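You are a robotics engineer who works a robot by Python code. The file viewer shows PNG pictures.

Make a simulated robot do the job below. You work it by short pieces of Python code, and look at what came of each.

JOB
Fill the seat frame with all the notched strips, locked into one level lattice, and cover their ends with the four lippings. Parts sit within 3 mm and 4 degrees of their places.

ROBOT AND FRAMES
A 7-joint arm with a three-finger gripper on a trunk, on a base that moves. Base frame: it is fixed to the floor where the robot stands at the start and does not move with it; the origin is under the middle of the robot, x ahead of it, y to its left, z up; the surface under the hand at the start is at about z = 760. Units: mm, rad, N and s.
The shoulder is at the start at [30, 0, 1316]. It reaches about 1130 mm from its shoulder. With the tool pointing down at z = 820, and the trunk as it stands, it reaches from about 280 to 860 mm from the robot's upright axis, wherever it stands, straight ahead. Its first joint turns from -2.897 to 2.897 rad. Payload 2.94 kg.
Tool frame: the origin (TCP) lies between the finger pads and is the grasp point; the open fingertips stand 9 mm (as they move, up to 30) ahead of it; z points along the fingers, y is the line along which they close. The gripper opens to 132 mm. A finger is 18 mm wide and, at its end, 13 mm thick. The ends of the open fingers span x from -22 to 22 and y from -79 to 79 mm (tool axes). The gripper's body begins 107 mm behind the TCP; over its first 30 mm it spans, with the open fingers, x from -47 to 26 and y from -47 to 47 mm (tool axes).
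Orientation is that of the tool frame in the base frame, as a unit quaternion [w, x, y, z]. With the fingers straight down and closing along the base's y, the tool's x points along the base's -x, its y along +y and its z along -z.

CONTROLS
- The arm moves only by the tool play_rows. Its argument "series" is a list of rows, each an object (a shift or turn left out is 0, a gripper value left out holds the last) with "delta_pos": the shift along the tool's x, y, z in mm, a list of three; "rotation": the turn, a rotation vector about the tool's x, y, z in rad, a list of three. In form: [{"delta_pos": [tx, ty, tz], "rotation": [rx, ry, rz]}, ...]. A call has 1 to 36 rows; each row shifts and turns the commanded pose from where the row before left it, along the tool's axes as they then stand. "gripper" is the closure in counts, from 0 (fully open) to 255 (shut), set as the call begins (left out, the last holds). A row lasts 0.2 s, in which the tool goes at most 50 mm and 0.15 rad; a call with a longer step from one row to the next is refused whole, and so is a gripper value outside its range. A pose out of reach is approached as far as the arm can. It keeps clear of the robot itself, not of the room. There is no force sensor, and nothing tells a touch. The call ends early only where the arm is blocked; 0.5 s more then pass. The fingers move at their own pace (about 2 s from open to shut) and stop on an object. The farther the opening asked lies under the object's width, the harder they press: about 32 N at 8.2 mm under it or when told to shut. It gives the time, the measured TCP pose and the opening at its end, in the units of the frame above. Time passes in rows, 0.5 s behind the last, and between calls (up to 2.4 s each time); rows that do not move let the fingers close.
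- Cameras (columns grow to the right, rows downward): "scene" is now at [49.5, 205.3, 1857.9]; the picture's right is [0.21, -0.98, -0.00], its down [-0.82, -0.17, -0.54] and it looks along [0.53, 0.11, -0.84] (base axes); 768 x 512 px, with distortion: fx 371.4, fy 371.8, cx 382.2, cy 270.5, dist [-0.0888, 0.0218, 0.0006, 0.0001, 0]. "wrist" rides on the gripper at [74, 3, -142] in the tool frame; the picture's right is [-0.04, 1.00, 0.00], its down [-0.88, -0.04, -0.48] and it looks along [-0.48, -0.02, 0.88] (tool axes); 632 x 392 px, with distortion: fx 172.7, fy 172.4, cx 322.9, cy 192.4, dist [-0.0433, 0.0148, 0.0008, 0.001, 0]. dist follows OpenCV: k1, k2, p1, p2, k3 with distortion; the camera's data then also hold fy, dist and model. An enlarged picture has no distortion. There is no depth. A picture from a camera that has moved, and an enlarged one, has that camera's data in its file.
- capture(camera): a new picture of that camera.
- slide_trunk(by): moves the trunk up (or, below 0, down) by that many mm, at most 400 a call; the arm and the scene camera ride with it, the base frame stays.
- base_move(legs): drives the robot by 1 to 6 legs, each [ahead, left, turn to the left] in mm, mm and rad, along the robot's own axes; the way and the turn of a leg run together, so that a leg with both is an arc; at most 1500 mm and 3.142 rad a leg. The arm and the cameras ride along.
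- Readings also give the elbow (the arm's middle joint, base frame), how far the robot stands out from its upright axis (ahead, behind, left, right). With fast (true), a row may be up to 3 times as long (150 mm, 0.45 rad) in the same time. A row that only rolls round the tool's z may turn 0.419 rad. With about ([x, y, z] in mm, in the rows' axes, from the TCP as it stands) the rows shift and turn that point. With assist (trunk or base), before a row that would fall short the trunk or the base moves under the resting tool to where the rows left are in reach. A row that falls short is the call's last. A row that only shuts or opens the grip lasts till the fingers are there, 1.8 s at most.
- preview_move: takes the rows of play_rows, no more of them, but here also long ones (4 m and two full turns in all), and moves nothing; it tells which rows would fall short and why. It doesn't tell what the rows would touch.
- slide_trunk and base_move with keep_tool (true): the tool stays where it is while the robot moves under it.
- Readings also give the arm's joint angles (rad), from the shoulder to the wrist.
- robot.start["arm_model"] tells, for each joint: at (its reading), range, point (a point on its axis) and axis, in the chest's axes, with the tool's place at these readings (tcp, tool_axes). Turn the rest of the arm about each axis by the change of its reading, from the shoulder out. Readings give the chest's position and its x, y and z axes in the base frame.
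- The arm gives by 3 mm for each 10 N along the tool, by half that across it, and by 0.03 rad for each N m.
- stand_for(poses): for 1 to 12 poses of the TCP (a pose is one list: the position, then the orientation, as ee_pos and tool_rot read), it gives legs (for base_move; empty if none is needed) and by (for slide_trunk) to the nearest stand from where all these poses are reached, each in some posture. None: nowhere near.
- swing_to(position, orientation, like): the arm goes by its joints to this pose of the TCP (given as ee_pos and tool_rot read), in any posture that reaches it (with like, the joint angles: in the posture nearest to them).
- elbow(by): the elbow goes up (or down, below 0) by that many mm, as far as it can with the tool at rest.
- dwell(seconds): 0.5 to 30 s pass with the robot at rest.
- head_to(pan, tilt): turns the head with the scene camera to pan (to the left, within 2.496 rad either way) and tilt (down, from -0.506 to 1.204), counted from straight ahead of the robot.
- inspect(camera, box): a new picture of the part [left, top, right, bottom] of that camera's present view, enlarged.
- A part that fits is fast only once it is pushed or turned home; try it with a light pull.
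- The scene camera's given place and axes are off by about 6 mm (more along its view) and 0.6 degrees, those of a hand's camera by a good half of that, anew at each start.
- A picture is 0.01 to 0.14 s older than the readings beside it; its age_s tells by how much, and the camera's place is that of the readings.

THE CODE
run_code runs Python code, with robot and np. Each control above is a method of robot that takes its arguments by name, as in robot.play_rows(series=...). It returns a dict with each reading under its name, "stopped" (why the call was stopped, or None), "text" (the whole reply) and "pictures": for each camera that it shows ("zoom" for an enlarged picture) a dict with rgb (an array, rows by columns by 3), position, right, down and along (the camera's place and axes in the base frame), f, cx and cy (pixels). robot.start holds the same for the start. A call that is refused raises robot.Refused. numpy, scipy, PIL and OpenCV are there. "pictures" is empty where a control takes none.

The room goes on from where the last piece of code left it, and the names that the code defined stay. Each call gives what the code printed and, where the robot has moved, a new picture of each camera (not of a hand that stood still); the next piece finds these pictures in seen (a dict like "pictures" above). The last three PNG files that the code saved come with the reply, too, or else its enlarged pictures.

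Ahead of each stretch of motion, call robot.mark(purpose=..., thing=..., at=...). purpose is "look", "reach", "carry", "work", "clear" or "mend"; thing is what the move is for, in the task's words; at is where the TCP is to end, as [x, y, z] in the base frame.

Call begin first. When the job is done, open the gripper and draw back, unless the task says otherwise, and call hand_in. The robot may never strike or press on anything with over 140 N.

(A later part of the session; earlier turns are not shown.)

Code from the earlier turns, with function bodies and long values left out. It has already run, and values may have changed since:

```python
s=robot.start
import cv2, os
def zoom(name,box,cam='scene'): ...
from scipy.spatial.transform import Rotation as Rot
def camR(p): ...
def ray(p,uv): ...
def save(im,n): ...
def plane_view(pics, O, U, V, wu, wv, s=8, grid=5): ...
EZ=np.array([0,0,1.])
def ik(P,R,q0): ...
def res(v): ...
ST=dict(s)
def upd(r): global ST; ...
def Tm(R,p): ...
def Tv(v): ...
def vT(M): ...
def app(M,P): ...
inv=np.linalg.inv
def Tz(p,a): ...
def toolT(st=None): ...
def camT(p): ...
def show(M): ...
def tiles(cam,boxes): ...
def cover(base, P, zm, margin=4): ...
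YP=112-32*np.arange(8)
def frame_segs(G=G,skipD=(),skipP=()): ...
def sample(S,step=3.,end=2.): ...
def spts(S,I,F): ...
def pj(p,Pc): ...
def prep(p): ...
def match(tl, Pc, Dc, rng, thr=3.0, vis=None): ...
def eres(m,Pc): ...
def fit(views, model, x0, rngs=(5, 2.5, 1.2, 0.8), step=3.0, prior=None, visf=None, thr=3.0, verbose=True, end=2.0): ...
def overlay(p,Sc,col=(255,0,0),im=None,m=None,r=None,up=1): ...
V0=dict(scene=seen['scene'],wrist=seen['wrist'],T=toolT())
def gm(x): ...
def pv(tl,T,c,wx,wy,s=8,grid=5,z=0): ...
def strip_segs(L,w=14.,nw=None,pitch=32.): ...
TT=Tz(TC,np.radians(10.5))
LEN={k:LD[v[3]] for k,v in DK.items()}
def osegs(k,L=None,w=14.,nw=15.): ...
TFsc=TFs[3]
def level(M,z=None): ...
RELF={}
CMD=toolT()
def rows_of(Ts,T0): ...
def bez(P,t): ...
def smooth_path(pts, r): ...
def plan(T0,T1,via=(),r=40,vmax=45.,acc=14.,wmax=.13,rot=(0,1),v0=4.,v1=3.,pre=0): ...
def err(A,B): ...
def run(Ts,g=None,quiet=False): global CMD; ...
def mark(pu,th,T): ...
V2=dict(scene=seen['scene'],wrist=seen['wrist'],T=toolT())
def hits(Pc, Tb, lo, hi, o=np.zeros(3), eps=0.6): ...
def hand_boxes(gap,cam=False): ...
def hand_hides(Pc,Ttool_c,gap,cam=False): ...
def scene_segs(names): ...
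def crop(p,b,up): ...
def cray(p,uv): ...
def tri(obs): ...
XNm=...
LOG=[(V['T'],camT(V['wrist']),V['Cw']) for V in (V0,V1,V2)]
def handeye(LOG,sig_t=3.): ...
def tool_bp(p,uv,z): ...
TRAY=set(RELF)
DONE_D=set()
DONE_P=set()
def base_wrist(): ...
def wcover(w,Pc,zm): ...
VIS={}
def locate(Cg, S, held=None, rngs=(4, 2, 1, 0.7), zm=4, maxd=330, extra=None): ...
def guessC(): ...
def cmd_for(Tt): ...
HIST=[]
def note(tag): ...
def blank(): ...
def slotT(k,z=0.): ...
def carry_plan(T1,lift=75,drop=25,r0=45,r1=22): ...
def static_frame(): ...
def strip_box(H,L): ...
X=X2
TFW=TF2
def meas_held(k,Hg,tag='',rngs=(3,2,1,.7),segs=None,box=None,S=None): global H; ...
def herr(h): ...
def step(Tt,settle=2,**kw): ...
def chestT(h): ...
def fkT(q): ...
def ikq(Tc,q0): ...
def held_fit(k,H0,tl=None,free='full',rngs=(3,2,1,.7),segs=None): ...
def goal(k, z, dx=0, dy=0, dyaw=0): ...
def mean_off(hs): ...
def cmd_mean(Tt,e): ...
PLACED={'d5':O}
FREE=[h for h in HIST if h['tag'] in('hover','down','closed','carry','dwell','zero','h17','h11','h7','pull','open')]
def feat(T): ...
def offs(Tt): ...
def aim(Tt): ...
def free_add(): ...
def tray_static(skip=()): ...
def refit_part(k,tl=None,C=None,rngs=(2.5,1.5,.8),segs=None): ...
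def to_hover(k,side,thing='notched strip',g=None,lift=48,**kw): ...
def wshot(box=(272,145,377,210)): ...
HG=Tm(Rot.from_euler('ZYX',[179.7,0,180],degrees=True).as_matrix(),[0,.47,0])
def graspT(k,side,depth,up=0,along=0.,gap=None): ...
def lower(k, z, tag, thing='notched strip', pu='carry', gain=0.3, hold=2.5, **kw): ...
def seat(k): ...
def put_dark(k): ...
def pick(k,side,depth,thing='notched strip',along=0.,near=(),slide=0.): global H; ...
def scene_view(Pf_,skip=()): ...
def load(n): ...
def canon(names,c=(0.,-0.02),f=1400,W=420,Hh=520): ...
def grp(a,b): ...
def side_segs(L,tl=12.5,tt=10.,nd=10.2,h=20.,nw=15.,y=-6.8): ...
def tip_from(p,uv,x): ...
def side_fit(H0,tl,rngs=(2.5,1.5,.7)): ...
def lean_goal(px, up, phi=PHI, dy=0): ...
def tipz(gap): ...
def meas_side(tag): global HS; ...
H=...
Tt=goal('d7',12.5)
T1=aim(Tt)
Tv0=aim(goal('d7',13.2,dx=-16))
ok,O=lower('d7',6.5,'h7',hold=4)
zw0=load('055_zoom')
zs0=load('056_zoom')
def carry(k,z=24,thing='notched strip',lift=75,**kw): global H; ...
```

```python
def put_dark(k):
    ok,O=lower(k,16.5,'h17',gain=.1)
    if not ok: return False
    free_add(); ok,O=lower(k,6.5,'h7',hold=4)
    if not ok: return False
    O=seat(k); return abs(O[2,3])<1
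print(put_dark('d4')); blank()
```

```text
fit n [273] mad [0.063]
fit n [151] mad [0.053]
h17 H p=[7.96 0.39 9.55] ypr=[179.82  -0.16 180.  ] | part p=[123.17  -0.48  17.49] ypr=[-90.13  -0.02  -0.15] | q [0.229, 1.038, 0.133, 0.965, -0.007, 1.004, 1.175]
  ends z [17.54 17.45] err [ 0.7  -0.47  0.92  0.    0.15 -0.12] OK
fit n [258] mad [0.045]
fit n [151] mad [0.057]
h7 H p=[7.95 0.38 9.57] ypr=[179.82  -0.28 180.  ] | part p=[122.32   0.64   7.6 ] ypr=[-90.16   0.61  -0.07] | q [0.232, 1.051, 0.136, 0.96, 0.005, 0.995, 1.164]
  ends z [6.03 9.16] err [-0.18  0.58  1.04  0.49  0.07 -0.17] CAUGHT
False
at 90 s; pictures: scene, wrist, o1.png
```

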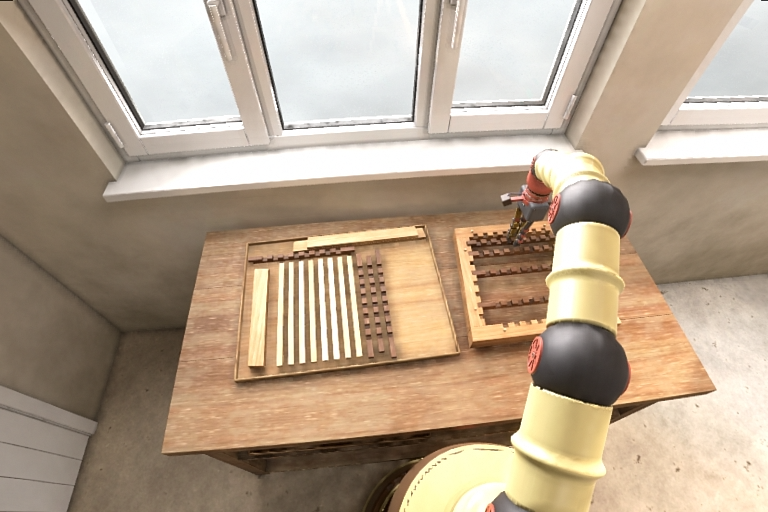

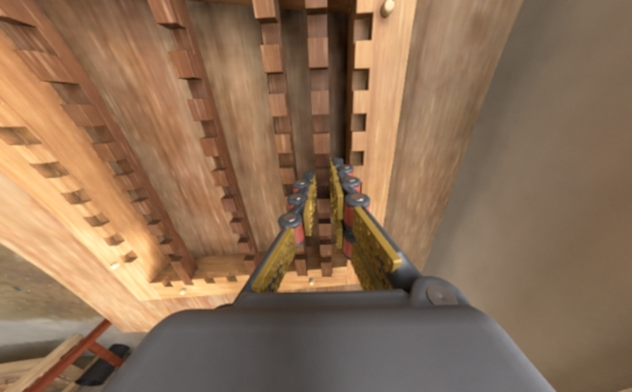

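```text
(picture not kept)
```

```python
ok,O=lower('d4',5.5,'h5',dy=-.5,gain=0,hold=1)
if ok or max(O[2,3]+np.array([1,-1])*O[2,0]*150)<8.5: seat('d4')
blank()
```

```text
fit n [258] mad [0.117]
fit n [152] mad [0.05]
h5 H p=[7.9  0.41 9.54] ypr=[179.81  -0.44 180.  ] | part p=[122.3    0.08   4.07] ypr=[-90.09   0.34  -0.17] | q [0.229, 1.051, 0.14, 0.962, -0.007, 0.988, 1.173]
  ends z [3.19 4.94] err [-0.21  0.6  -1.49  0.18  0.17 -0.09] OK
rows 1 t 92.0 gap 18.1 pos [978.5, 56.9, 812.6] meas-cmd [-1.93  1.82 -0.25  0.21 -0.11 -0.21]
fit n [240] mad [0.077]
fit n [143] mad [0.055]
open H p=[6.54 0.15 6.31] ypr=[179.84  -0.27 180.  ] | part p=[122.22   0.55   0.46] ypr=[-90.07  -0.14   0.15] | q [0.227, 1.052, 0.147, 0.967, -0.009, 0.969, 1.176]
  placed off [-0.28  0.55  0.46 -0.14 -0.15 -0.07]
at 92 s; pictures: scene, wrist, o1.png
```

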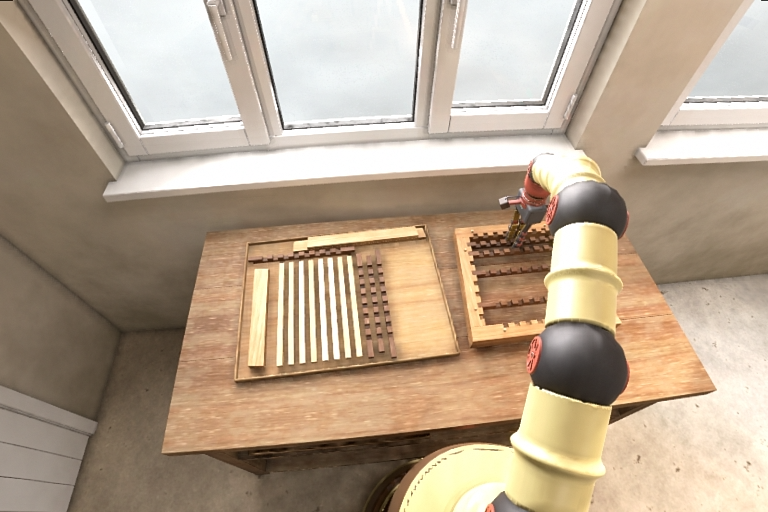

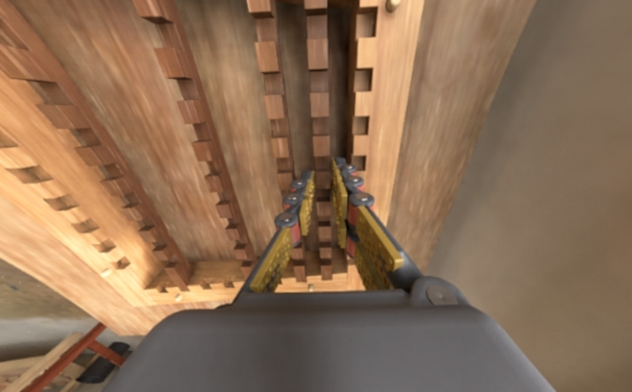

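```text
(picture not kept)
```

```python
def lower(k,z,tag,thing='notched strip',pu='carry',gain=.3,hold=2.5,lim=None,**kw):
    Tt=goal(k,z,**kw); e=offs(Tt); el=herr(FREE[-1]); e=e+gain*(el-e); T1=cmd_mean(Tt,e); dz=CMD[2,3]-T1[2,3]
    mark(pu,thing,T1); run(plan(CMD,T1,via=[T1[:3,3]+[0,0,max(dz-hold,.5)]],r=1,acc=2.5,vmax=3,v0=1.5,v1=1.2),quiet=True)
    O=meas_held(k,H,tag,rngs=(3,1.5,.7)); ez=O[2,3]+np.array([1,-1])*O[2,0]*LEN[k]/2; ok=ez.max()<(lim or z+2.2)
    print('  ends z',ez.round(2),'err',err(VIS['T'],Tt),'OK' if ok else 'CAUGHT')
    return ok,O
def put_dark(k):
    ok,O=lower(k,16.,'h17',gain=.1,lim=18.8)
    if not ok: return False
    free_add(); ok,O=lower(k,6.,'h7',hold=4,lim=8.8,dy=-.15)
    if not ok: return False
    O=seat(k); return abs(O[2,3])<1
def dark_cycle(k,side,near=(),along=8):
    to_hover(k,side,along=along,lift=52)
    if not pick(k,side,18.3,along=along,near=near): return 'pick'
    if carry(k,dy=.6) is None: return 'carry'
    return put_dark(k)
print(dark_cycle('d3',-1,('d2',))); blank()
```

```text
rows 20 t 96.8 gap 18.1 pos [771.1, 447.2, 819.7] meas-cmd [ 0.71  1.21  0.67 -0.04 -0.01 -0.01]
fit n [1087] mad [0.106]
  d3 moved [ 0.05 -0.03 -0.03] n 205
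hover err [ 1.01 -0.39 -0.4   0.1   0.01  0.14]
fit n [841] mad [0.087]
down err [ 1.23 -1.04  0.25  0.14 -0.01  0.08]
rows 1 t 99.2 gap 13.9 pos [769.8, 447.2, 797.3] meas-cmd [-0.24  1.17  1.41 -0.01  0.11  0.07]
fit n [148] mad [0.066]
H p=[8.42 0.25 8.7 ] ypr=[179.82   0.07 180.  ]
rows 20 t 104.1 gap 13.9 pos [738.0, 12.3, 839.2] meas-cmd [-1.73  0.76  0.67  0.04  0.25  0.02]
fit n [293] mad [0.03]
fit n [144] mad [0.043]
carry H p=[8.57 0.49 8.75] ypr=[179.81   0.1  180.  ] | part p=[-123.41    0.07   24.14] ypr=[-90.03  -0.     0.03] | q [0.401, 0.464, 0.461, 1.625, 0.002, 0.588, 0.993]
err [-1.16 -0.68  0.19  0.02 -0.03 -0.04]
fit n [159] mad [0.202]
fit n [145] mad [0.047]
h17 H p=[8.57 0.48 8.76] ypr=[179.82   0.1  180.  ] | part p=[-122.56    0.52   17.05] ypr=[-90.56  -0.73  -0.82] | q [0.401, 0.478, 0.466, 1.618, 0.003, 0.578, 0.993]
  ends z [19.27 14.83] err [-0.01  0.64  1.17 -0.72  0.82 -0.56] CAUGHT
False
at 105 s; pictures: scene, wrist, o1.png
```

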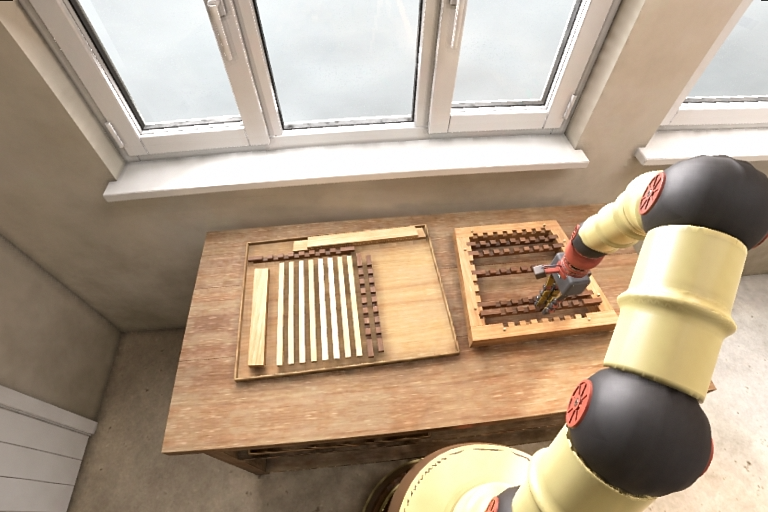

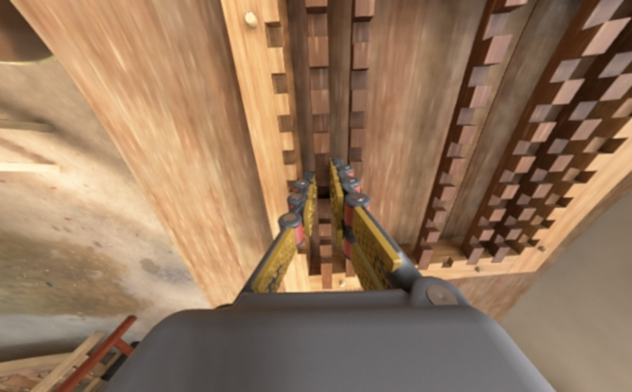

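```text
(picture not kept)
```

```python
def placed_segs(k):
    S=osegs(k,w=13.6); lim=LEN[k]/2-14
    S=S[np.abs(S[:,:,0]).min(1)<lim].copy(); S[:,:,0]=np.clip(S[:,:,0],-lim,lim)
    O=level(PLACED[k],0.); S=app(O,S)
    if k[0]=='d' and DONE_P:
        keep=np.ones(len(S),bool)
        for j in DONE_P:
            cross=np.abs(S[:,0,1]-S[:,1,1])<1; keep&=~(cross&(np.abs(S[:,:,1].mean(1)-YP[j])<10))
        S=S[keep]
    return S
def static_frame(): return np.vstack([frame_segs(skipD=DONE_D,skipP=DONE_P)]+[placed_segs(k) for k in PLACED])
def locate(Cg,S,held=None,rngs=(4,2,1,.7),zm=4,maxd=330,extra=None,tl=None):
    P=spts(S,*sample(S))[0]; Pc=app(Cg,P); gap=ST['finger_gap']
    def vis(Pc):
        m=~hand_hides(Pc,inv(X),gap)&(np.linalg.norm(Pc,axis=1)<maxd)
        if held is not None: m&=~hits(Pc,*held)
        return m
    w=VIS['w']
    if tl is None:
        w=base_wrist(); Q=Pc[vis(Pc)]
        if extra is not None: Q=np.vstack([Q,extra])
        tl=tiles('wrist',wcover(w,Q,zm))
    Tc=inv(TFW)@CMD; e=offs(Tc); Tc[:3,3]+=e[:3]; Tc[:3,:3]=Rot.from_rotvec(np.radians(e[3:])).as_matrix()@Tc[:3,:3]
    starts=[(Cg,(5,3,1.5,.8,.6)),(inv(X)@inv(Tc),(3,2,1,.6)),(inv(X)@inv(inv(TFW)@camT(w)@inv(XNm)),(3,2,1,.6))]; best=None
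    for C0,rg in starts:
        x,info=fit([tl],lambda x,k:app(C0@Tv(x),S),np.zeros(6),rngs=rg,visf=lambda x,k,Pc:vis(Pc),verbose=False)
        sc=np.exp(-(info['R'][0]/.2)**2).sum()
        if best is None or sc>best[0]: best=(sc,C0@Tv(x),info)
    sc,C,info=best; print('loc n',len(info['R'][0]),'mad',np.median(np.abs(info['R'][0])).round(3),end=' ')
    VIS.update(C=C,tl=tl,w=w,T=inv(C)@inv(X),CMD=CMD.copy(),info=info,meas=toolT())
    LOG.append((toolT(),camT(w),C)); return VIS['T']
LOG.pop(); HIST.pop()
O=meas_held('d3',H,'h17'); print(O[2,3]+np.array([1,-1])*O[2,0]*174)
X3,TF3,so=handeye(LOG); print(show(X),show(X3),show(TFW),show(TF3)); print(so.fun[:-6].reshape(-1,2,6).std(0)*[.6,.6,.6,.1,.1,.1]); blank()
```

```text
loc n 723 mad 0.068 fit n [145] mad [0.046]
h17 H p=[8.56 0.48 8.75] ypr=[179.81   0.09 180.  ] | part p=[-122.34    0.55   16.45] ypr=[-90.03   0.02   0.11] | q [0.401, 0.478, 0.466, 1.618, 0.003, 0.578, 0.993]
[16.39 16.51]
p=[  73.      3.   -142.05] ypr=[ 91.95  -0.14 -28.16] p=[  72.3     2.28 -139.92] ypr=[ 92.17  -0.05 -28.12] p=[858.61  42.31 807.46] ypr=[10.22  0.    0.  ] p=[857.97  41.03 805.02] ypr=[9.96 0.   0.  ]
[[0.79 0.7  0.68 0.12 0.1  0.09]
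 [0.83 0.71 0.63 0.07 0.07 0.06]]
at 105 s; pictures: o1.png
```

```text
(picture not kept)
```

```python
free_add(); ok,O=lower('d3',6.,'h7',hold=4,lim=8.8,dy=-.15)
if ok:
    O=seat('d3')
    if abs(O[2,3])<1: print(dark_cycle('d2',-1,('d1',)))
blank()
```

```text
loc n 673 mad 0.072 fit n [146] mad [0.051]
h7 H p=[8.57 0.47 8.73] ypr=[179.81   0.11 180.  ] | part p=[-122.32   -0.55    5.71] ypr=[-90.02  -0.04   0.08] | q [0.401, 0.494, 0.473, 1.609, 0.0, 0.56, 0.995]
  ends z [5.82 5.6 ] err [ 0.18 -0.41 -0.3  -0.02 -0.08 -0.02] OK
rows 1 t 107.9 gap 18.7 pos [737.3, 11.9, 813.5] meas-cmd [-1.56  0.24  1.14  0.13 -0.05  0.  ]
loc n 634 mad 0.077 fit n [139] mad [0.053]
open H p=[8.18 1.79 6.57] ypr=[179.78   0.2  180.  ] | part p=[-122.95    0.48   -0.45] ypr=[-90.02  -0.06   0.19] | q [0.403, 0.501, 0.48, 1.611, 0.005, 0.545, 0.99]
  placed off [-0.45  0.48 -0.45 -0.06 -0.19 -0.02]
rows 20 t 112.8 gap 18.7 pos [765.7, 474.2, 819.7] meas-cmd [ 1.18 -0.05  0.66 -0.1  -0.05 -0.09]
loc n 1034 mad 0.101   d2 moved [ 0.1   0.59 -0.19] n 200
hover err [ 1.82 -1.4   0.5   0.04 -0.02  0.12]
loc n 824 mad 0.08 down err [-12.95  -1.21   0.73   0.1    0.1    0.18]
rows 1 t 115.3 gap 13.8 pos [765.2, 475.0, 796.8] meas-cmd [ 1.48  0.02  1.25 -0.09  0.06  0.07]
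fit n [128] mad [0.116]
H p=[-6.58  0.34  8.96] ypr=[ 179.78    0.17 -180.  ]
rows 20 t 120.1 gap 13.8 pos [909.8, 57.2, 840.2] meas-cmd [-0.09  0.47  1.7  -0.03  0.03 -0.  ]
loc n 906 mad 0.062 fit n [128] mad [0.142]
carry H p=[-6.41  0.29  9.15] ypr=[ 179.8     0.24 -180.  ] | part p=[53.57 -0.22 24.24] ypr=[-89.97  -0.31  -0.01] | q [0.248, 0.791, 0.332, 1.162, -0.005, 0.853, 1.152]
err [ 1.12 -0.95  0.41 -0.24  0.01  0.05]
loc n 885 mad 0.068 fit n [127] mad [0.146]
h17 H p=[-6.4   0.35  9.19] ypr=[ 179.81    0.14 -180.  ] | part p=[52.96  0.62 17.84] ypr=[-89.98   0.66   0.02] | q [0.253, 0.799, 0.333, 1.161, 0.014, 0.852, 1.134]
  ends z [16.05 19.64] err [ 0.39  0.52  1.94  0.56 -0.02  0.03] CAUGHT
False
at 121 s; pictures: scene, wrist, o1.png
```

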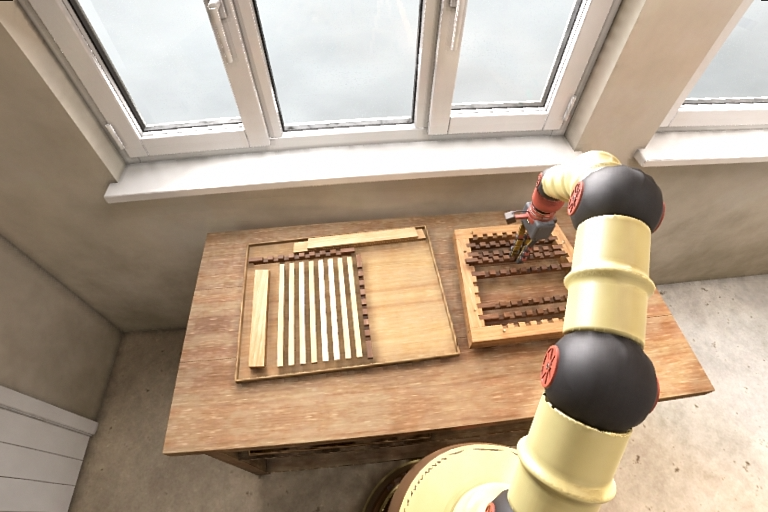

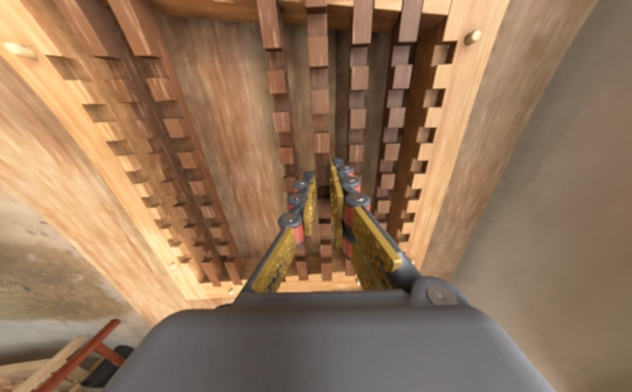

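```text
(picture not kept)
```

```python
def locate(Cg,S,held=None,rngs=(4,2,1,.7),zm=4,maxd=330,extra=None,tl=None):
    P=spts(S,*sample(S))[0]; Pc=app(Cg,P); gap=ST['finger_gap']
    def vis(Pc):
        m=~hand_hides(Pc,inv(X),gap)&(np.linalg.norm(Pc,axis=1)<maxd)
        if held is not None: m&=~hits(Pc,*held)
        return m
    w=VIS['w']
    if tl is None:
        w=base_wrist(); Q=Pc[vis(Pc)]
        if extra is not None: Q=np.vstack([Q,extra])
        tl=tiles('wrist',wcover(w,Q,zm))
    Tr=inv(TFW3)@toolT()@inv(X3)@inv(inv(X3)@X3)   # placeholder, replaced below
    Cr1=inv(X3)@inv(toolT())@TFW3; Cr2=inv(X3)@XNm@inv(camT(w))@TFW3
    Tm_=inv(Cr1)@inv(X); Tm_[:3,3]=(Tm_[:3,3]+(inv(Cr2)@inv(X))[:3,3])/2
    Tc=inv(TFW)@CMD; e=offs(Tc); Tc[:3,3]+=e[:3]; Tc[:3,:3]=Rot.from_rotvec(np.radians(e[3:])).as_matrix()@Tc[:3,:3]
    starts=[(Cr1,(4,2.5,1.5,.8,.6)),(inv(X)@inv(Tc),(3,2,1,.6)),(Cr2,(3,2,1,.6))]; best=None
    for C0,rg in starts:
        x,info=fit([tl],lambda x,k:app(C0@Tv(x),S),np.zeros(6),rngs=rg,visf=lambda x,k,Pc:vis(Pc),verbose=False,prior=lambda v:err(inv(C0@Tv(v))@inv(X),Tm_)*[.2,.2,.2,1,1,1])
        sc=np.exp(-(info['R'][0]/.2)**2).sum()
        if best is None or sc>best[0]: best=(sc,C0@Tv(x),info)
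    sc,C,info=best; T=inv(C)@inv(X); d=err(T,Tm_); print('loc n',len(info['R'][0]),'mad',np.median(np.abs(info['R'][0])).round(3),end=' ')
    VIS.update(C=C,tl=tl,w=w,T=T,CMD=CMD.copy(),info=info,meas=toolT())
    if np.abs(d[:3]).max()>3.2 or np.abs(d[3:]).max()>.55: raise RuntimeError('sight and readings disagree %s'%d)
    LOG.append((toolT(),camT(w),C)); return T
def logerr(l): return err(inv(l[2])@inv(X3),inv(TF3)@l[0])
LOG=[l for l in LOG if np.abs(logerr(l)[:3]).max()<4]
X3,TFW3,so=handeye(LOG); print(len(LOG),show(X3),show(TFW3))
Hb=H.copy(); Hb[0,3]=9.0
O=meas_held('d2',Hb,'refit'); print(O[2,3]+np.array([1,-1])*O[2,0]*155)
zz=zoom('w',[250,0,400,300],'wrist'); zs=zoom('fs',[460,228,530,275])
save(np.vstack([cv2.resize(overlay(zz,app(inv(X)@H,osegs('d2',w=13.6))),(768,473)),zs['rgb']]),'o1.png')
```

```text
53 p=[  72.23    2.25 -139.8 ] ypr=[ 92.16  -0.05 -28.13] p=[858.03  41.   804.9 ] ypr=[9.96 0.   0.  ]
loc n 885 mad 0.068 fit n [145] mad [0.034]
refit H p=[8.61 0.42 9.09] ypr=[ 179.79    0.09 -180.  ] | part p=[53.08 15.63 18.15] ypr=[-89.95   0.71   0.02] | q [0.253, 0.799, 0.333, 1.161, 0.014, 0.852, 1.134]
[16.23 20.07]
at 121 s; pictures: o1.png
```

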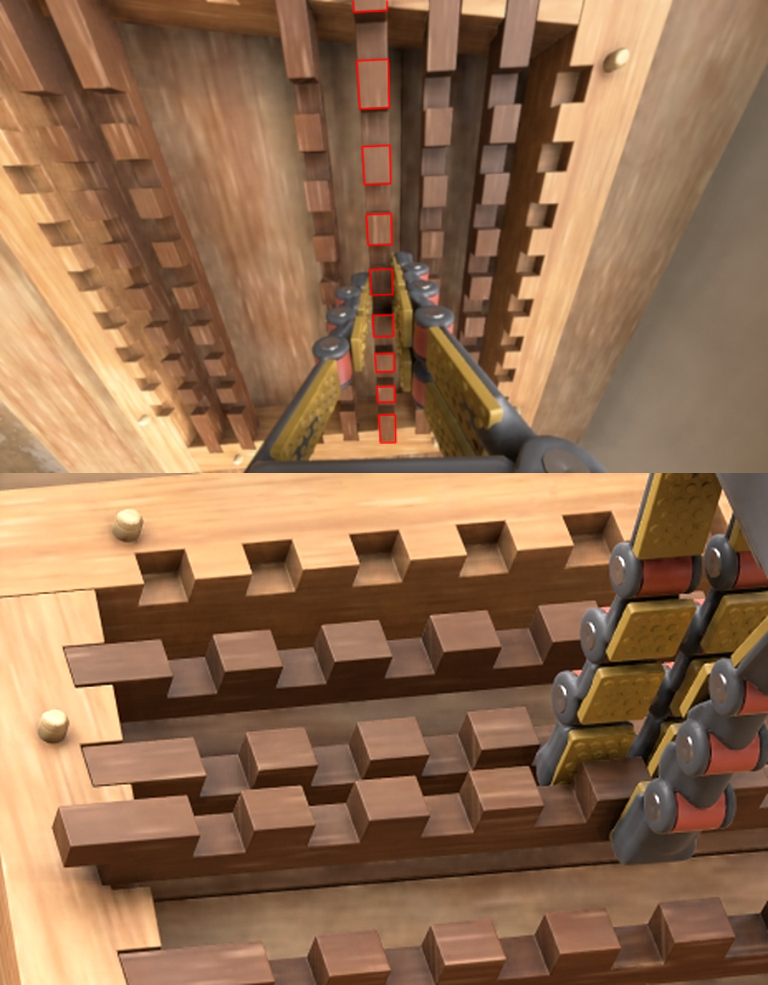

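```python
Tt=goal('d2',22.5,dy=.3); T1=aim(Tt); Tv0=aim(goal('d2',24,dy=14))
mark('mend','notched strip',T1); run(plan(CMD,T1,via=[Tv0[:3,3]],r=4,acc=4,vmax=7,v0=2,v1=1.5)+[T1.copy()])
O=meas_held('d2',H,'h22'); free_add()
if abs(O[1,3])<2: print(put_dark('d2'))
blank()
```

```text
rows 6 t 122.5 gap 13.8 pos [910.4, 41.4, 839.1] meas-cmd [-1.81 -0.23  2.15 -0.01  0.2   0.09]
loc n 898 mad 0.067 fit n [142] mad [0.046]
h22 H p=[8.6  0.41 9.06] ypr=[ 179.78    0.1  -180.  ] | part p=[52.73  0.93 23.24] ypr=[-89.97   0.13  -0.14] | q [0.269, 0.806, 0.325, 1.143, 0.0, 0.867, 1.127]
loc n 865 mad 0.061 fit n [144] mad [0.038]
h17 H p=[8.6  0.4  9.09] ypr=[ 179.79    0.1  -180.  ] | part p=[52.46 -0.29 16.45] ypr=[-90.01   0.09  -0.19] | q [0.271, 0.817, 0.326, 1.138, 0.0, 0.86, 1.127]
  ends z [16.2  16.71] err [-0.   -0.31  0.47  0.1   0.19  0.  ] OK
loc n 832 mad 0.068 fit n [146] mad [0.04]
h7 H p=[8.58 0.42 9.07] ypr=[ 179.78    0.07 -180.  ] | part p=[51.76  0.07  6.25] ypr=[-89.98   0.2    0.25] | q [0.271, 0.822, 0.337, 1.141, 0.003, 0.836, 1.124]
  ends z [5.71 6.79] err [-0.79  0.21  0.2   0.16 -0.25  0.01] OK
rows 1 t 126.5 gap 18.0 pos [909.9, 42.6, 813.3] meas-cmd [-1.19  0.64  1.02  0.18 -0.11  0.01]
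loc n 760 mad 0.068 fit n [141] mad [0.044]
open H p=[8.59 1.46 6.89] ypr=[179.81   0.16 180.  ] | part p=[51.88  0.57 -0.04] ypr=[-90.01  -0.04   0.22] | q [0.271, 0.831, 0.34, 1.14, 0.002, 0.824, 1.126]
  placed off [-0.62  0.57 -0.04 -0.04 -0.22 -0.01]
True
at 127 s; pictures: scene, wrist, o1.png
```

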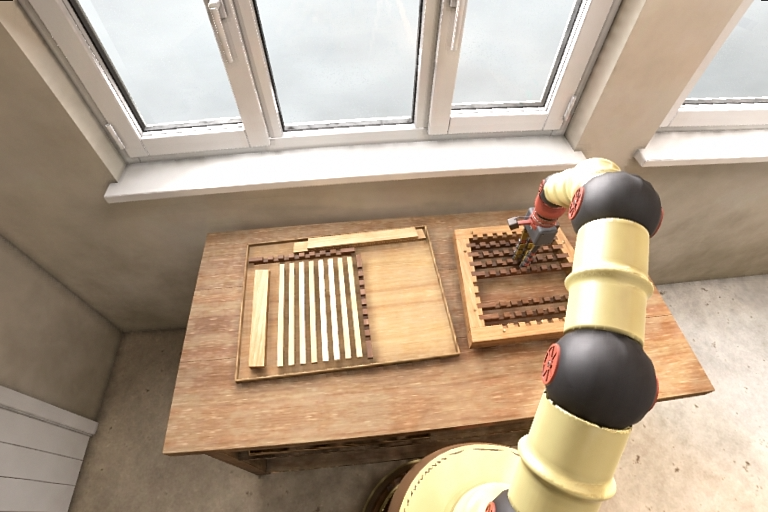

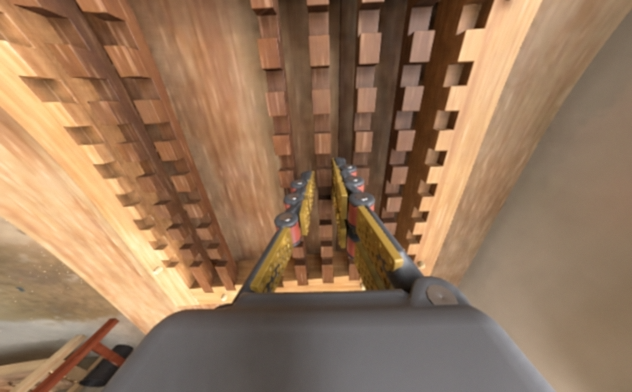

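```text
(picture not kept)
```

```python
def to_hover(k,side,thing='notched strip',g=None,lift=48,**kw):
    Tt=graspT(k,side,0,up=5,**kw); T1=aim(Tt); a=CMD[:3,3]; b=T1[:3,3]; zt=a[2]+lift
    L=np.linalg.norm((a-b)[:2])+(zt-a[2])+(zt-b[2])-25
    Ts=plan(CMD,T1,via=[np.r_[a[:2],zt],np.r_[b[:2],zt]],r=[28,35],rot=(25/L,1-12/L),wmax=.145)+[T1.copy()]
    mark('reach',thing,T1); run(Ts,g=g)
    T=locate(guessC(),tray_static(),maxd=380); note('hover'); free_add(); refit_part(k)
    Tt=graspT(k,side,0,up=5,**kw); print('hover err',err(T,Tt))
def pick(k,side,depth,thing='notched strip',along=0.,near=(),slide=0.):
    global H
    Tv0=aim(graspT(k,side,3,along=along)); Tt=graspT(k,side,depth,along=along); Tt[:3,3]+=RELF[k][:3,1]*side*slide; T1=aim(Tt)
    via=[np.r_[Tv0[:2,3],CMD[2,3]-2]]+([Tv0[:3,3],np.r_[T1[:2,3],Tv0[2,3]-3]] if slide else [])
    mark('reach',thing,T1); run(plan(CMD,T1,via=via,r=1.5,acc=4,vmax=6,v0=2,v1=2),quiet=True)
    T=locate(guessC(),tray_static(skip=(k,)+tuple(near)),maxd=380); note('down'); e=err(T,Tt); print('down err',e)
    if abs(e[:3]).max()>2.6 or abs(e[3:]).max()>1: print('NOT DOWN'); return False
    run([CMD.copy()],g=255); H=inv(T)@RELF[k]; H[1,3]=.4; H[:3,:3]=HG[:3,:3]; TRAY.discard(k)
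    return 13<ST['finger_gap']<15
print(dark_cycle('d1',-1,('p0',))); blank()
```

```text
rows 20 t 131.5 gap 18.0 pos [757.7, 504.1, 820.5] meas-cmd [-0.23  1.01  1.85  0.07 -0.14 -0.21]
loc n 1224 mad 0.104   d1 moved [-0.02  1.17 -0.22] n 204
hover err [-1.89 -0.86  0.26  0.23 -0.09  0.06]
loc n 941 mad 0.083 down err [-1.21 -1.5   0.02  0.21 -0.04  0.09]
rows 1 t 134.0 gap 14.2 pos [757.3, 504.4, 796.8] meas-cmd [-1.2   0.21  1.53  0.15 -0.04 -0.06]
fit n [150] mad [0.07]
H p=[7.29 0.29 9.12] ypr=[ 179.74    0.02 -180.  ]
rows 20 t 139.1 gap 14.2 pos [807.9, 25.4, 837.8] meas-cmd [-1.19  0.35 -0.76  0.04 -0.06 -0.1 ]
loc n 1002 mad 0.061 fit n [150] mad [0.074]
carry H p=[7.41 0.43 9.21] ypr=[ 179.78    0.03 -180.  ] | part p=[-51.7   -0.05  22.87] ypr=[-90.02   0.02   0.13] | q [0.339, 0.546, 0.482, 1.407, 0.0, 0.702, 1.059]
err [ 0.64 -0.78 -1.04  0.04 -0.13  0.01]
loc n 971 mad 0.06 fit n [149] mad [0.07]
h17 H p=[7.42 0.43 9.21] ypr=[ 179.79    0.04 -180.  ] | part p=[-51.5    0.2   15.14] ypr=[-90.04   0.04   0.13] | q [0.339, 0.559, 0.485, 1.401, 0.0, 0.693, 1.059]
  ends z [15.03 15.25] err [ 0.98  0.19 -0.87  0.04 -0.13 -0.03] OK
loc n 934 mad 0.059 fit n [150] mad [0.045]
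h7 H p=[7.41 0.47 9.19] ypr=[179.77   0.04 180.  ] | part p=[-53.12   0.47   6.22] ypr=[-89.99   0.02   0.14] | q [0.339, 0.569, 0.494, 1.4, 0.0, 0.677, 1.058]
  ends z [6.15 6.29] err [-0.68  0.63  0.2   0.02 -0.14 -0.01] OK
rows 1 t 143.0 gap 18.2 pos [807.7, 26.9, 814.5] meas-cmd [ 0.24  1.82  1.35  0.14 -0.36 -0.13]
loc n 885 mad 0.053 fit n [140] mad [0.036]
open H p=[6.86 0.66 6.7 ] ypr=[179.77   0.06 180.  ] | part p=[-52.79   0.52  -0.31] ypr=[-90.02  -0.05   0.26] | q [0.339, 0.578, 0.499, 1.396, 0.002, 0.661, 1.059]
  placed off [-0.29  0.52 -0.31 -0.05 -0.26 -0.02]
True
at 143 s; pictures: scene, wrist, o1.png
```

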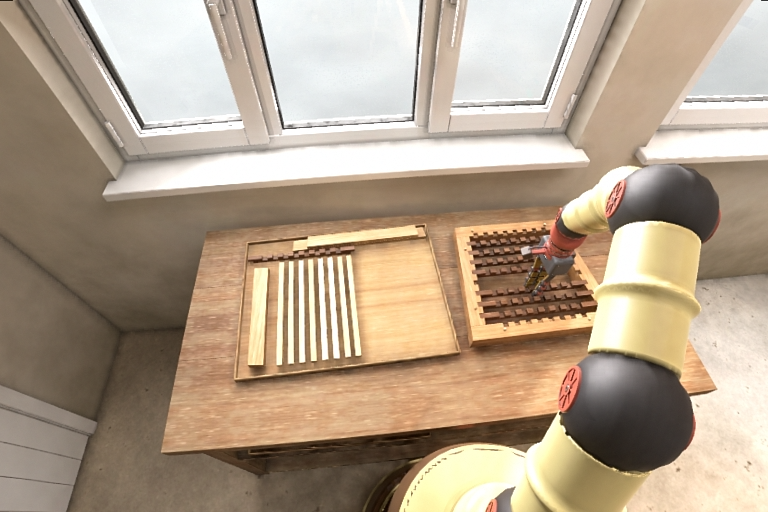

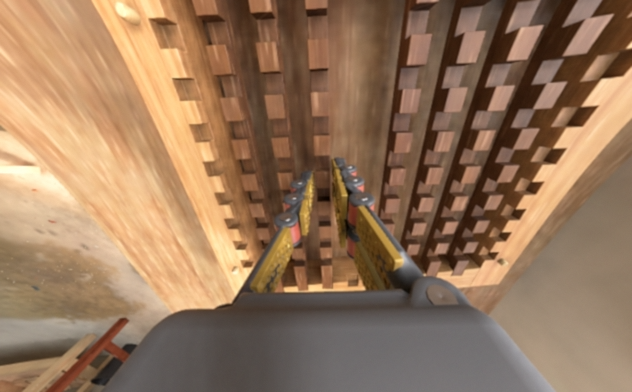

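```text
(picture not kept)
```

```python
def poly_segs(P,z=0.):
    P=np.array([(a,b,z) for a,b in P],float); return np.stack([P,np.roll(P,-1,0)],1)
wout=lambda x:190-.1051*x
def lip_poly(k,g=0.,gw=0.):
    # outline in the lipping's own frame (axes as the frame's, origin at its middle)
    h=20+gw
    if k=='far':  return [(h,wout(170+h)+g),(h,-wout(170+h)-g),(-h,-wout(170-h)-g),(-h,wout(170-h)+g)]
    if k=='near': return [(h,wout(-170+h)+g),(h,-wout(-170+h)-g),(-h,-wout(-170-h)-g),(-h,wout(-170-h)+g)]
    s_=1 if k=='left' else -1; l=150+g
    return [(l,s_*(h-.1051*l)),(l,s_*(-h-.1051*l)),(-l,s_*(-h+.1051*l)),(-l,s_*(h+.1051*l))]
Ptray=app(inv(TFsc)@TT,[(x,y,0) for x in np.arange(-215,236,15) for y in np.arange(-280,291,15)])
C,tl=scene_view(Ptray); SC=(C,tl); Wf=camT(tl[0])@C
TRF=inv(TFsc)@TT; TRF=level(TRF,0.); print(show(TRF))
LIP={}
for k,c,z0,a in [('far',(203,-69),-20,0),('near',(200,-59),-30,0),('left',(-32,243),-20,np.radians(6))]:
    T0=TRF@Tz([c[0],c[1],z0],a)
    def vis(x,_,Pc,k=k):
        return ~hits(Pc,C@LIP['far'],(-21,-176,-10),(21,176,0),eps=-1) if k=='near' else np.ones(len(Pc),bool)
    x,info=fit([tl],lambda x,_:app(C@T0@Tz([x[0],x[1],0],x[2]),poly_segs(lip_poly(k,x[3],x[4]))),np.zeros(5),rngs=(5,3,2,1,.7),step=2,visf=vis)
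    LIP[k]=T0@Tz([x[0],x[1],0],x[2]); print(k,show(LIP[k]),x[3:])
im=pv(tl,Wf@TRF,(190,-10),120,560,2.2,grid=20,z=-20)
i2=plane_view(tl,app(Wf@LIP['far'],[-20,175,-5]),-(Wf@LIP['far'])[:3,1],EZ,150,60,8)
zz=zoom('x',[285,225,345,265]); i3=overlay(zz,np.vstack([app(C@LIP[k],poly_segs(lip_poly(k))) for k in LIP]))
save(im,'o1.png'); save(i2,'o2.png')
zz=zoom('x',[240,255,290,288]); zz2=zoom('x2',[235,342,285,375])
save(np.vstack([i3]+[overlay(z_,app(C@LIP['left'],poly_segs(lip_poly('left')))) for z_ in (zz,zz2)]),'o3.png')
sc=robot.capture(camera='scene')['pictures']['scene']
d=[(camT(p),p,uv) for p,uv in [(s['pictures']['scene'],(160,152)),(V0['scene'],(189,193)),(sc,(105,194))]]
print('sill corner',tri([(inv(T_),dict(f=1,cx=0,cy=0),(lambda r:r[:2]/r[2])(camR(p)@ray(p,uv)[0])) for T_,p,uv in d]))
for al in (0,-40,-72): P=(TFW@RELF['d0']@Tz([al,0,0],0))[:3,3]; print(al,P,np.linalg.norm(P[:2]-ST['chest position'][:2]))
```

```text
fit n [3301] mad [0.103]
p=[  2.79 525.53   0.  ] ypr=[1.04 0.   0.  ]
fit n [380] mad [0.025]
far p=[206.73 459.68 -20.  ] ypr=[1.52 0.   0.  ] [ 0.61 -0.23]
fit n [270] mad [0.052]
near p=[204.55 469.72 -30.  ] ypr=[1.52 0.   0.  ] [0.44 0.01]
fit n [310] mad [0.044]
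left p=[-34.32 766.98 -20.  ] ypr=[6.99 0.   0.  ] [ 0.17 -0.14]
sill corner (array([ 976.73, 1283.89,  951.82]), [3.65, 2.85, 2.61])
0 [901.11 711.54 787.53] 859.9291744327192
-40 [908.61 672.25 787.53] 845.1329930221224
-72 [914.6  640.81 787.53] 834.4884951739747
at 143 s; pictures: o1.png, o2.png, o3.png
```

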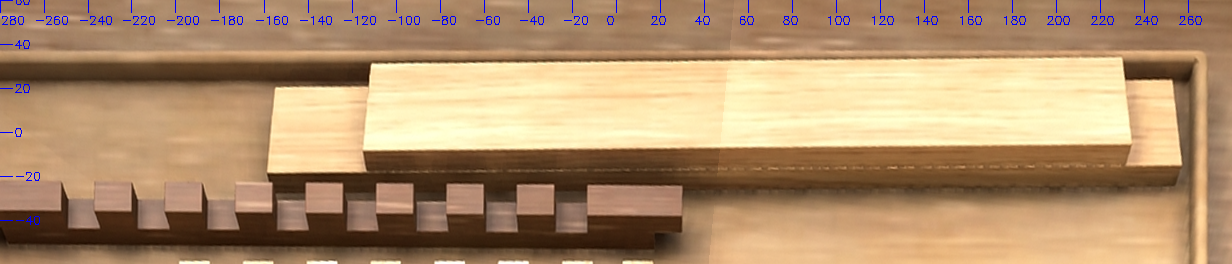

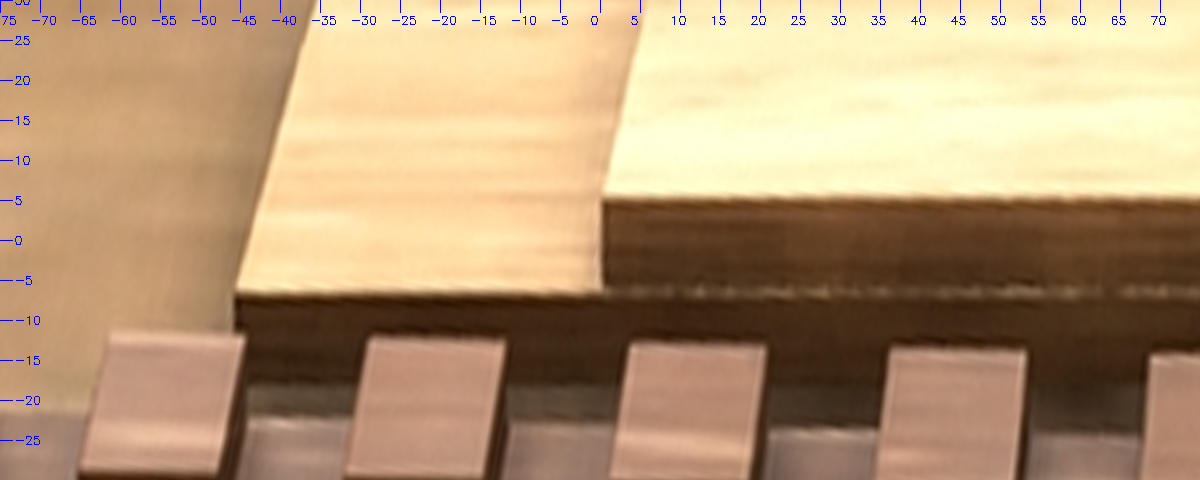

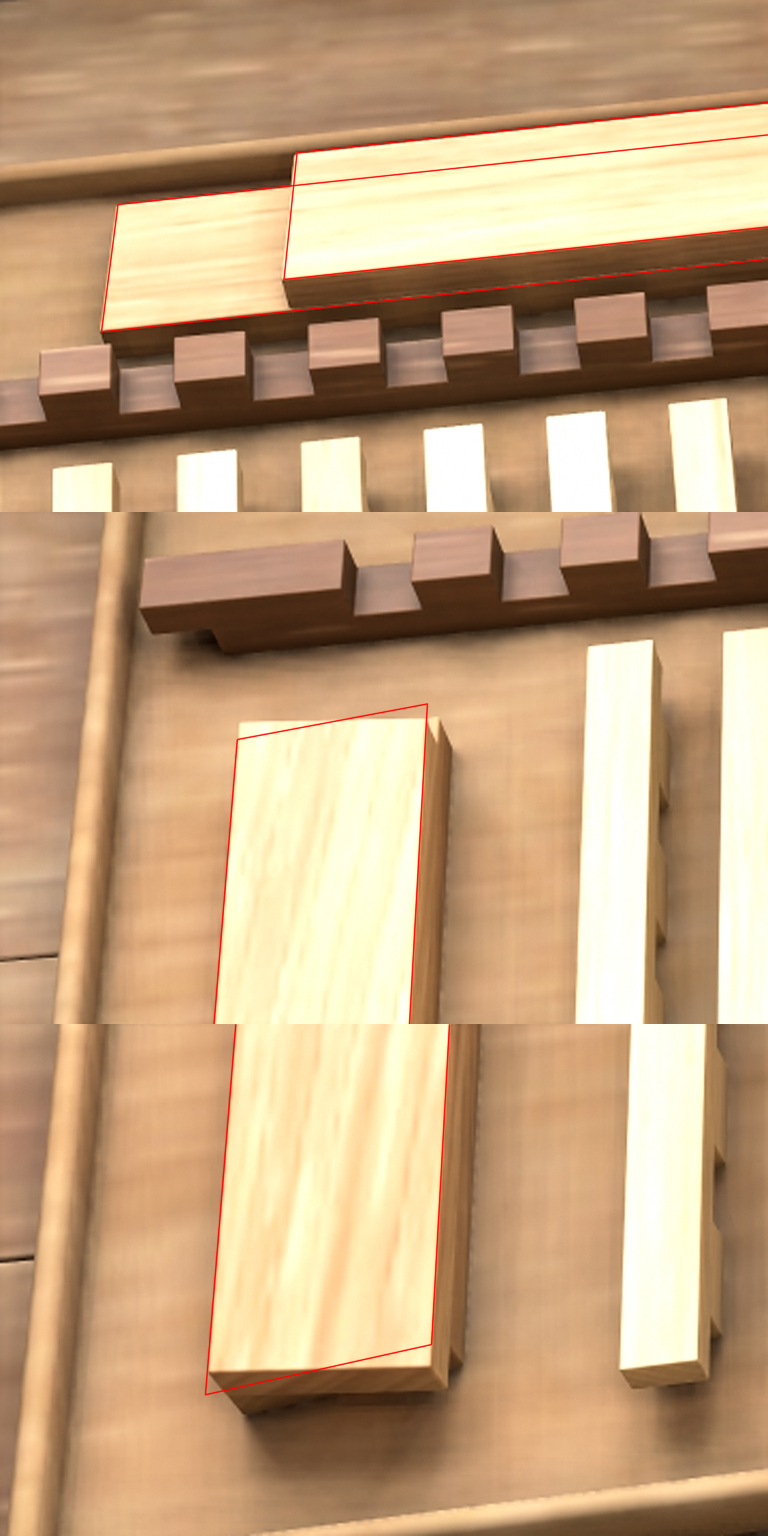

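```python
del LIP['left']
for k,T0 in [('far',LIP['far']@Tz([-3.4,0,4],0)),('near',LIP['near']@Tz([-1.7,0,2],0)),('right',TRF@Tz([-34,243,-16],np.radians(-6)))]:
    def vis(x,_,Pc,k=k):
        return ~hits(Pc,C@LIP['far'],(-21,-176,-12),(21,176,0),eps=-1) if k=='near' else np.ones(len(Pc),bool)
    x,info=fit([SC[1]],lambda x,_:app(C@T0@Tz([x[0],x[1],0],x[2]),poly_segs(lip_poly(k,x[3],x[4]))),np.zeros(5),rngs=(4,3,2,1,.7),step=2,visf=vis)
    LIP[k]=T0@Tz([x[0],x[1],0],x[2]); print(k,show(LIP[k]),x[3:])
print(app(LIP['near'],poly_segs(lip_poly('near'))[:,0]))
RELF['d0']=RELF['d0']@Tz([0,0,0],np.pi)
def lip_static(): return np.vstack([app(LIP[k],poly_segs(lip_poly(k))) for k in LIP if k in LIPVIS]) if LIPVIS else np.zeros((0,2,3))
LIPVIS={'far','right'}
def tray_static(skip=()):
    L=[k for k in TRAY if k not in skip]
    return np.vstack(([scene_segs(L)] if L else [])+[static_frame(),lip_static()])
Tt=graspT('d0',0,0,up=5,along=-56); T1=aim(Tt); T2=aim(graspT('d0',0,18.3,along=-56)); T3=T2.copy(); T3[2,3]+=75
print(robot.preview_move(series=rows_of([CMD@Tz([0,0,-50],0),T1,T2,T3],CMD))['text'])
blank()
```

```text
fit n [380] mad [0.025]
far p=[203.31 459.8  -16.  ] ypr=[1.52 0.   0.  ] [-0.16 -0.32]
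fit n [96] mad [0.026]
near p=[203.13 469.77 -28.  ] ypr=[1.52 0.   0.  ] [-0.05 -0.3 ]
fit n [334] mad [0.038]
right p=[-36.37 765.73 -16.  ] ypr=[-5.01  0.    0.  ] [-0.49 -0.23]
[[217.67 675.99 -28.  ]
 [228.58 264.61 -28.  ]
 [188.71 259.34 -28.  ]
 [177.58 679.13 -28.  ]]
every row is in reach
at 143 s; pictures: scene, wrist, o1.png
```

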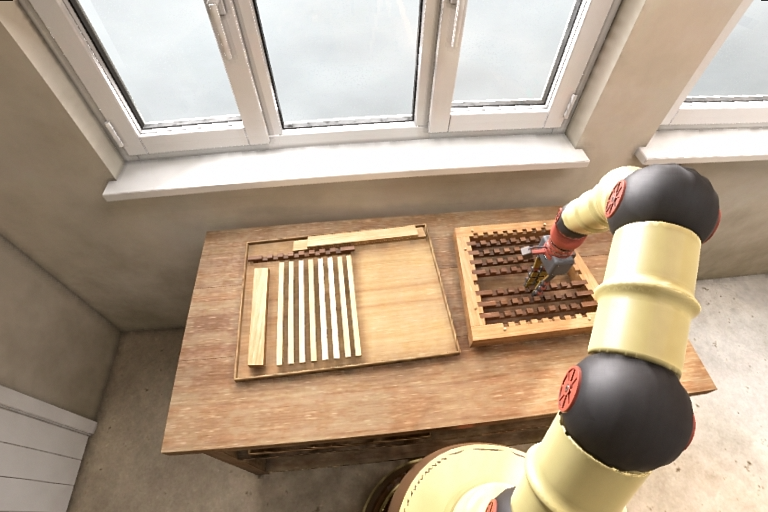

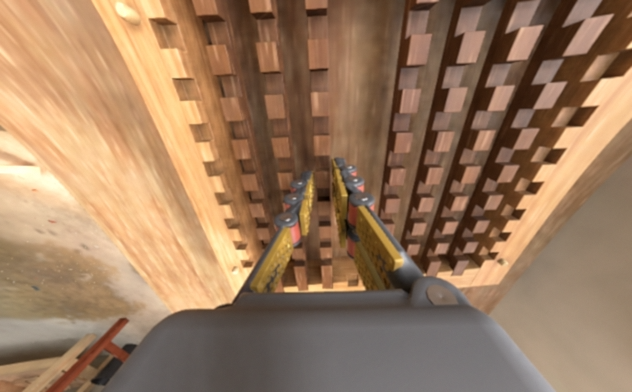

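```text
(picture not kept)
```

```python
def to_hover(k,side,thing='notched strip',g=None,lift=48,up=5,gap=None,**kw):
    Tt=graspT(k,side,0,up=up,gap=gap,**kw); T1=aim(Tt); a=CMD[:3,3]; b=T1[:3,3]; zt=a[2]+lift
    L=np.linalg.norm((a-b)[:2])+(zt-a[2])+(zt-b[2])-25
    Ts=plan(CMD,T1,via=[np.r_[a[:2],zt],np.r_[b[:2],zt]],r=[28,35],rot=(25/L,1-12/L),wmax=.145)+[T1.copy()]
    mark('reach',thing,T1); run(Ts,g=g)
    T=locate(guessC(),tray_static(),maxd=380); note('hover'); free_add(); refit_part(k)
    Tt=graspT(k,side,0,up=up,**kw); print('hover err',err(T,Tt),ST['joint angles'])
to_hover('d0',0,g=212,lift=52,up=9,along=-56)
zw=zoom('fw',[240,110,410,260],'wrist'); save(overlay(zw,app(VIS['C'],tray_static())),'o1.png')
```

```text
rows 24 t 148.4 gap 22.0 pos [892.4, 770.3, 823.1] meas-cmd [ 1.13  5.48  0.77 -0.27  0.23 -0.17]
loc n 973 mad 0.105   d0 moved [-0.01  0.01  0.05] n 189
hover err [ 0.69  3.99 -1.36 -0.67  0.3  -0.09] [-0.663, 1.466, -0.047, 0.358, -0.002, 1.367, 2.054]
at 148 s; pictures: scene, wrist, o1.png
```

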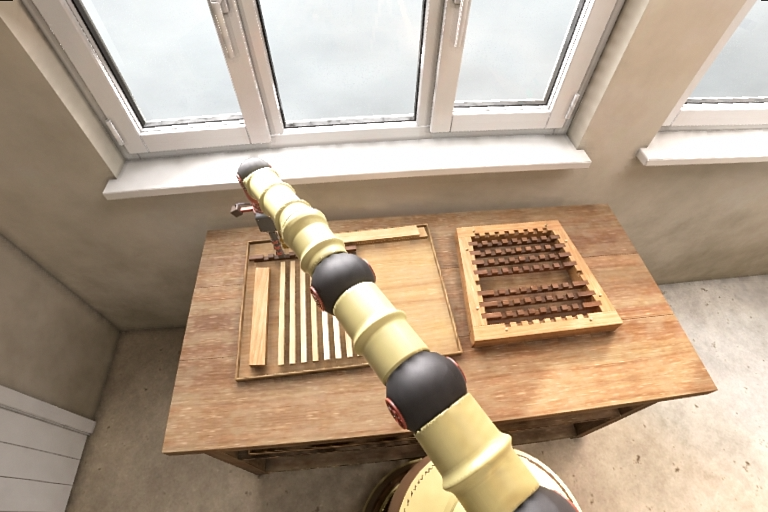

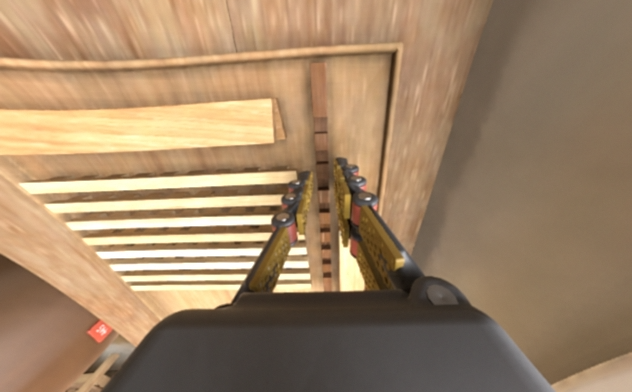

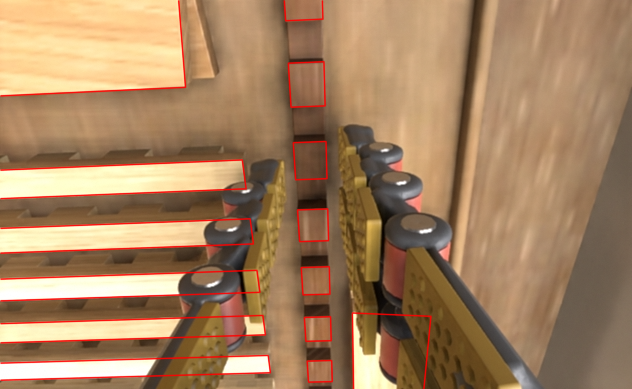

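```python
def survey(show_=True):
    sc=robot.capture(camera='scene')['pictures']['scene']; S=frame_segs(skipD=DONE_D,skipP=DONE_P)
    P=np.array([(x,y,0) for x in range(-195,196,15) for y in range(-215,216,15)]); tl=tiles('scene',cover(sc,app(TFsc,P),6))
    Cg=inv(camT(sc))@TFsc
    x,info=fit([tl],lambda x,k:app(Cg@Tv(x),S),np.zeros(6),rngs=(5,3,1.5,.8)); C=Cg@Tv(x); print('frame',show(camT(sc)@C))
    for k in PLACED:
        T0=level(PLACED[k],0.); S=app(inv(T0),placed_segs(k))
        x,info=fit([tl],lambda x,_:app(C@T0@Tz([x[0],x[1],0],x[2]),S),np.zeros(3),rngs=(1.5,1,.7),step=2,verbose=False,prior=lambda v:v[:1]*.05)
        PLACED[k]=T0@Tz([x[0],x[1],0],x[2]); print(k,err(PLACED[k],slotT(k))[[0,1,5]],np.median(np.abs(info['R'][0])).round(3))
    return C,tl
C,tl=survey(); save(pv(tl,camT(tl[0])@C,(0,0),400,440,2.2,grid=50),'o2.png')
FREE.append(FREE[-1]); FREE.append(FREE[-1])
Tt=graspT('d0',0,18.3,along=-57)@Tz([0,.8,0],0); T1=cmd_for(Tt); mark('reach','notched strip',T1)
run(plan(CMD,T1,via=[T1[:3,3]+[0,0,22]],r=3,acc=4,vmax=6,v0=2,v1=2))
T=locate(guessC(),tray_static(skip=('d0',)),maxd=380); note('down'); e=err(T,Tt); print(e)
if abs(e[:3]).max()<2.5:
    run([CMD.copy()],g=255); H=inv(T)@RELF['d0']; H[1,3]=.4; H[:3,:3]=HG[:3,:3]; TRAY.discard('d0')
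    if 13<ST['finger_gap']<15: O=carry('d0',dy=.6,z=25)
blank()
```

```text
fit n [897] mad [0.036]
frame p=[863.5   41.3  803.18] ypr=[ 9.44 -0.17  0.09]
d5 [-0.4   0.59 -0.01] 0.03
d6 [-0.27  0.45  0.04] 0.041
d7 [-0.33  0.63  0.  ] 0.048
d4 [-0.01  0.57 -0.07] 0.038
d3 [-0.3   0.54 -0.01] 0.033
d2 [-0.24  0.61 -0.03] 0.029
d1 [ 0.06  0.6  -0.02] 0.05
rows 6 t 150.1 gap 22.0 pos [893.1, 767.0, 797.9] meas-cmd [ 1.17  4.86  1.53 -0.32  0.31 -0.26]
loc n 847 mad 0.096 [-0.41 -0.48  0.    0.47  0.13 -0.18]
rows 1 t 151.5 gap 14.0 pos [893.4, 766.3, 797.0] meas-cmd [ 1.47  4.16  0.63 -0.32  0.31 -0.35]
fit n [141] mad [0.077]
H p=[-57.13   0.55   8.26] ypr=[ 179.77    0.51 -180.  ]
rows 23 t 156.3 gap 14.0 pos [829.0, 96.4, 841.7] meas-cmd [-2.82  2.2   1.83  0.19  0.07  0.11]
loc n 986 mad 0.064 fit n [141] mad [0.093]
carry H p=[-57.04   0.18   8.17] ypr=[-179.98    0.33  180.  ] | part p=[-19.21   1.52  25.38] ypr=[-90.23   0.37  -0.15] | q [0.227, 0.527, 0.524, 1.368, 0.014, 0.726, 1.161]
err [-1.33  0.79  0.48  0.18  0.15  0.02]
at 156 s; pictures: scene, wrist, o2.png, o1.png
```

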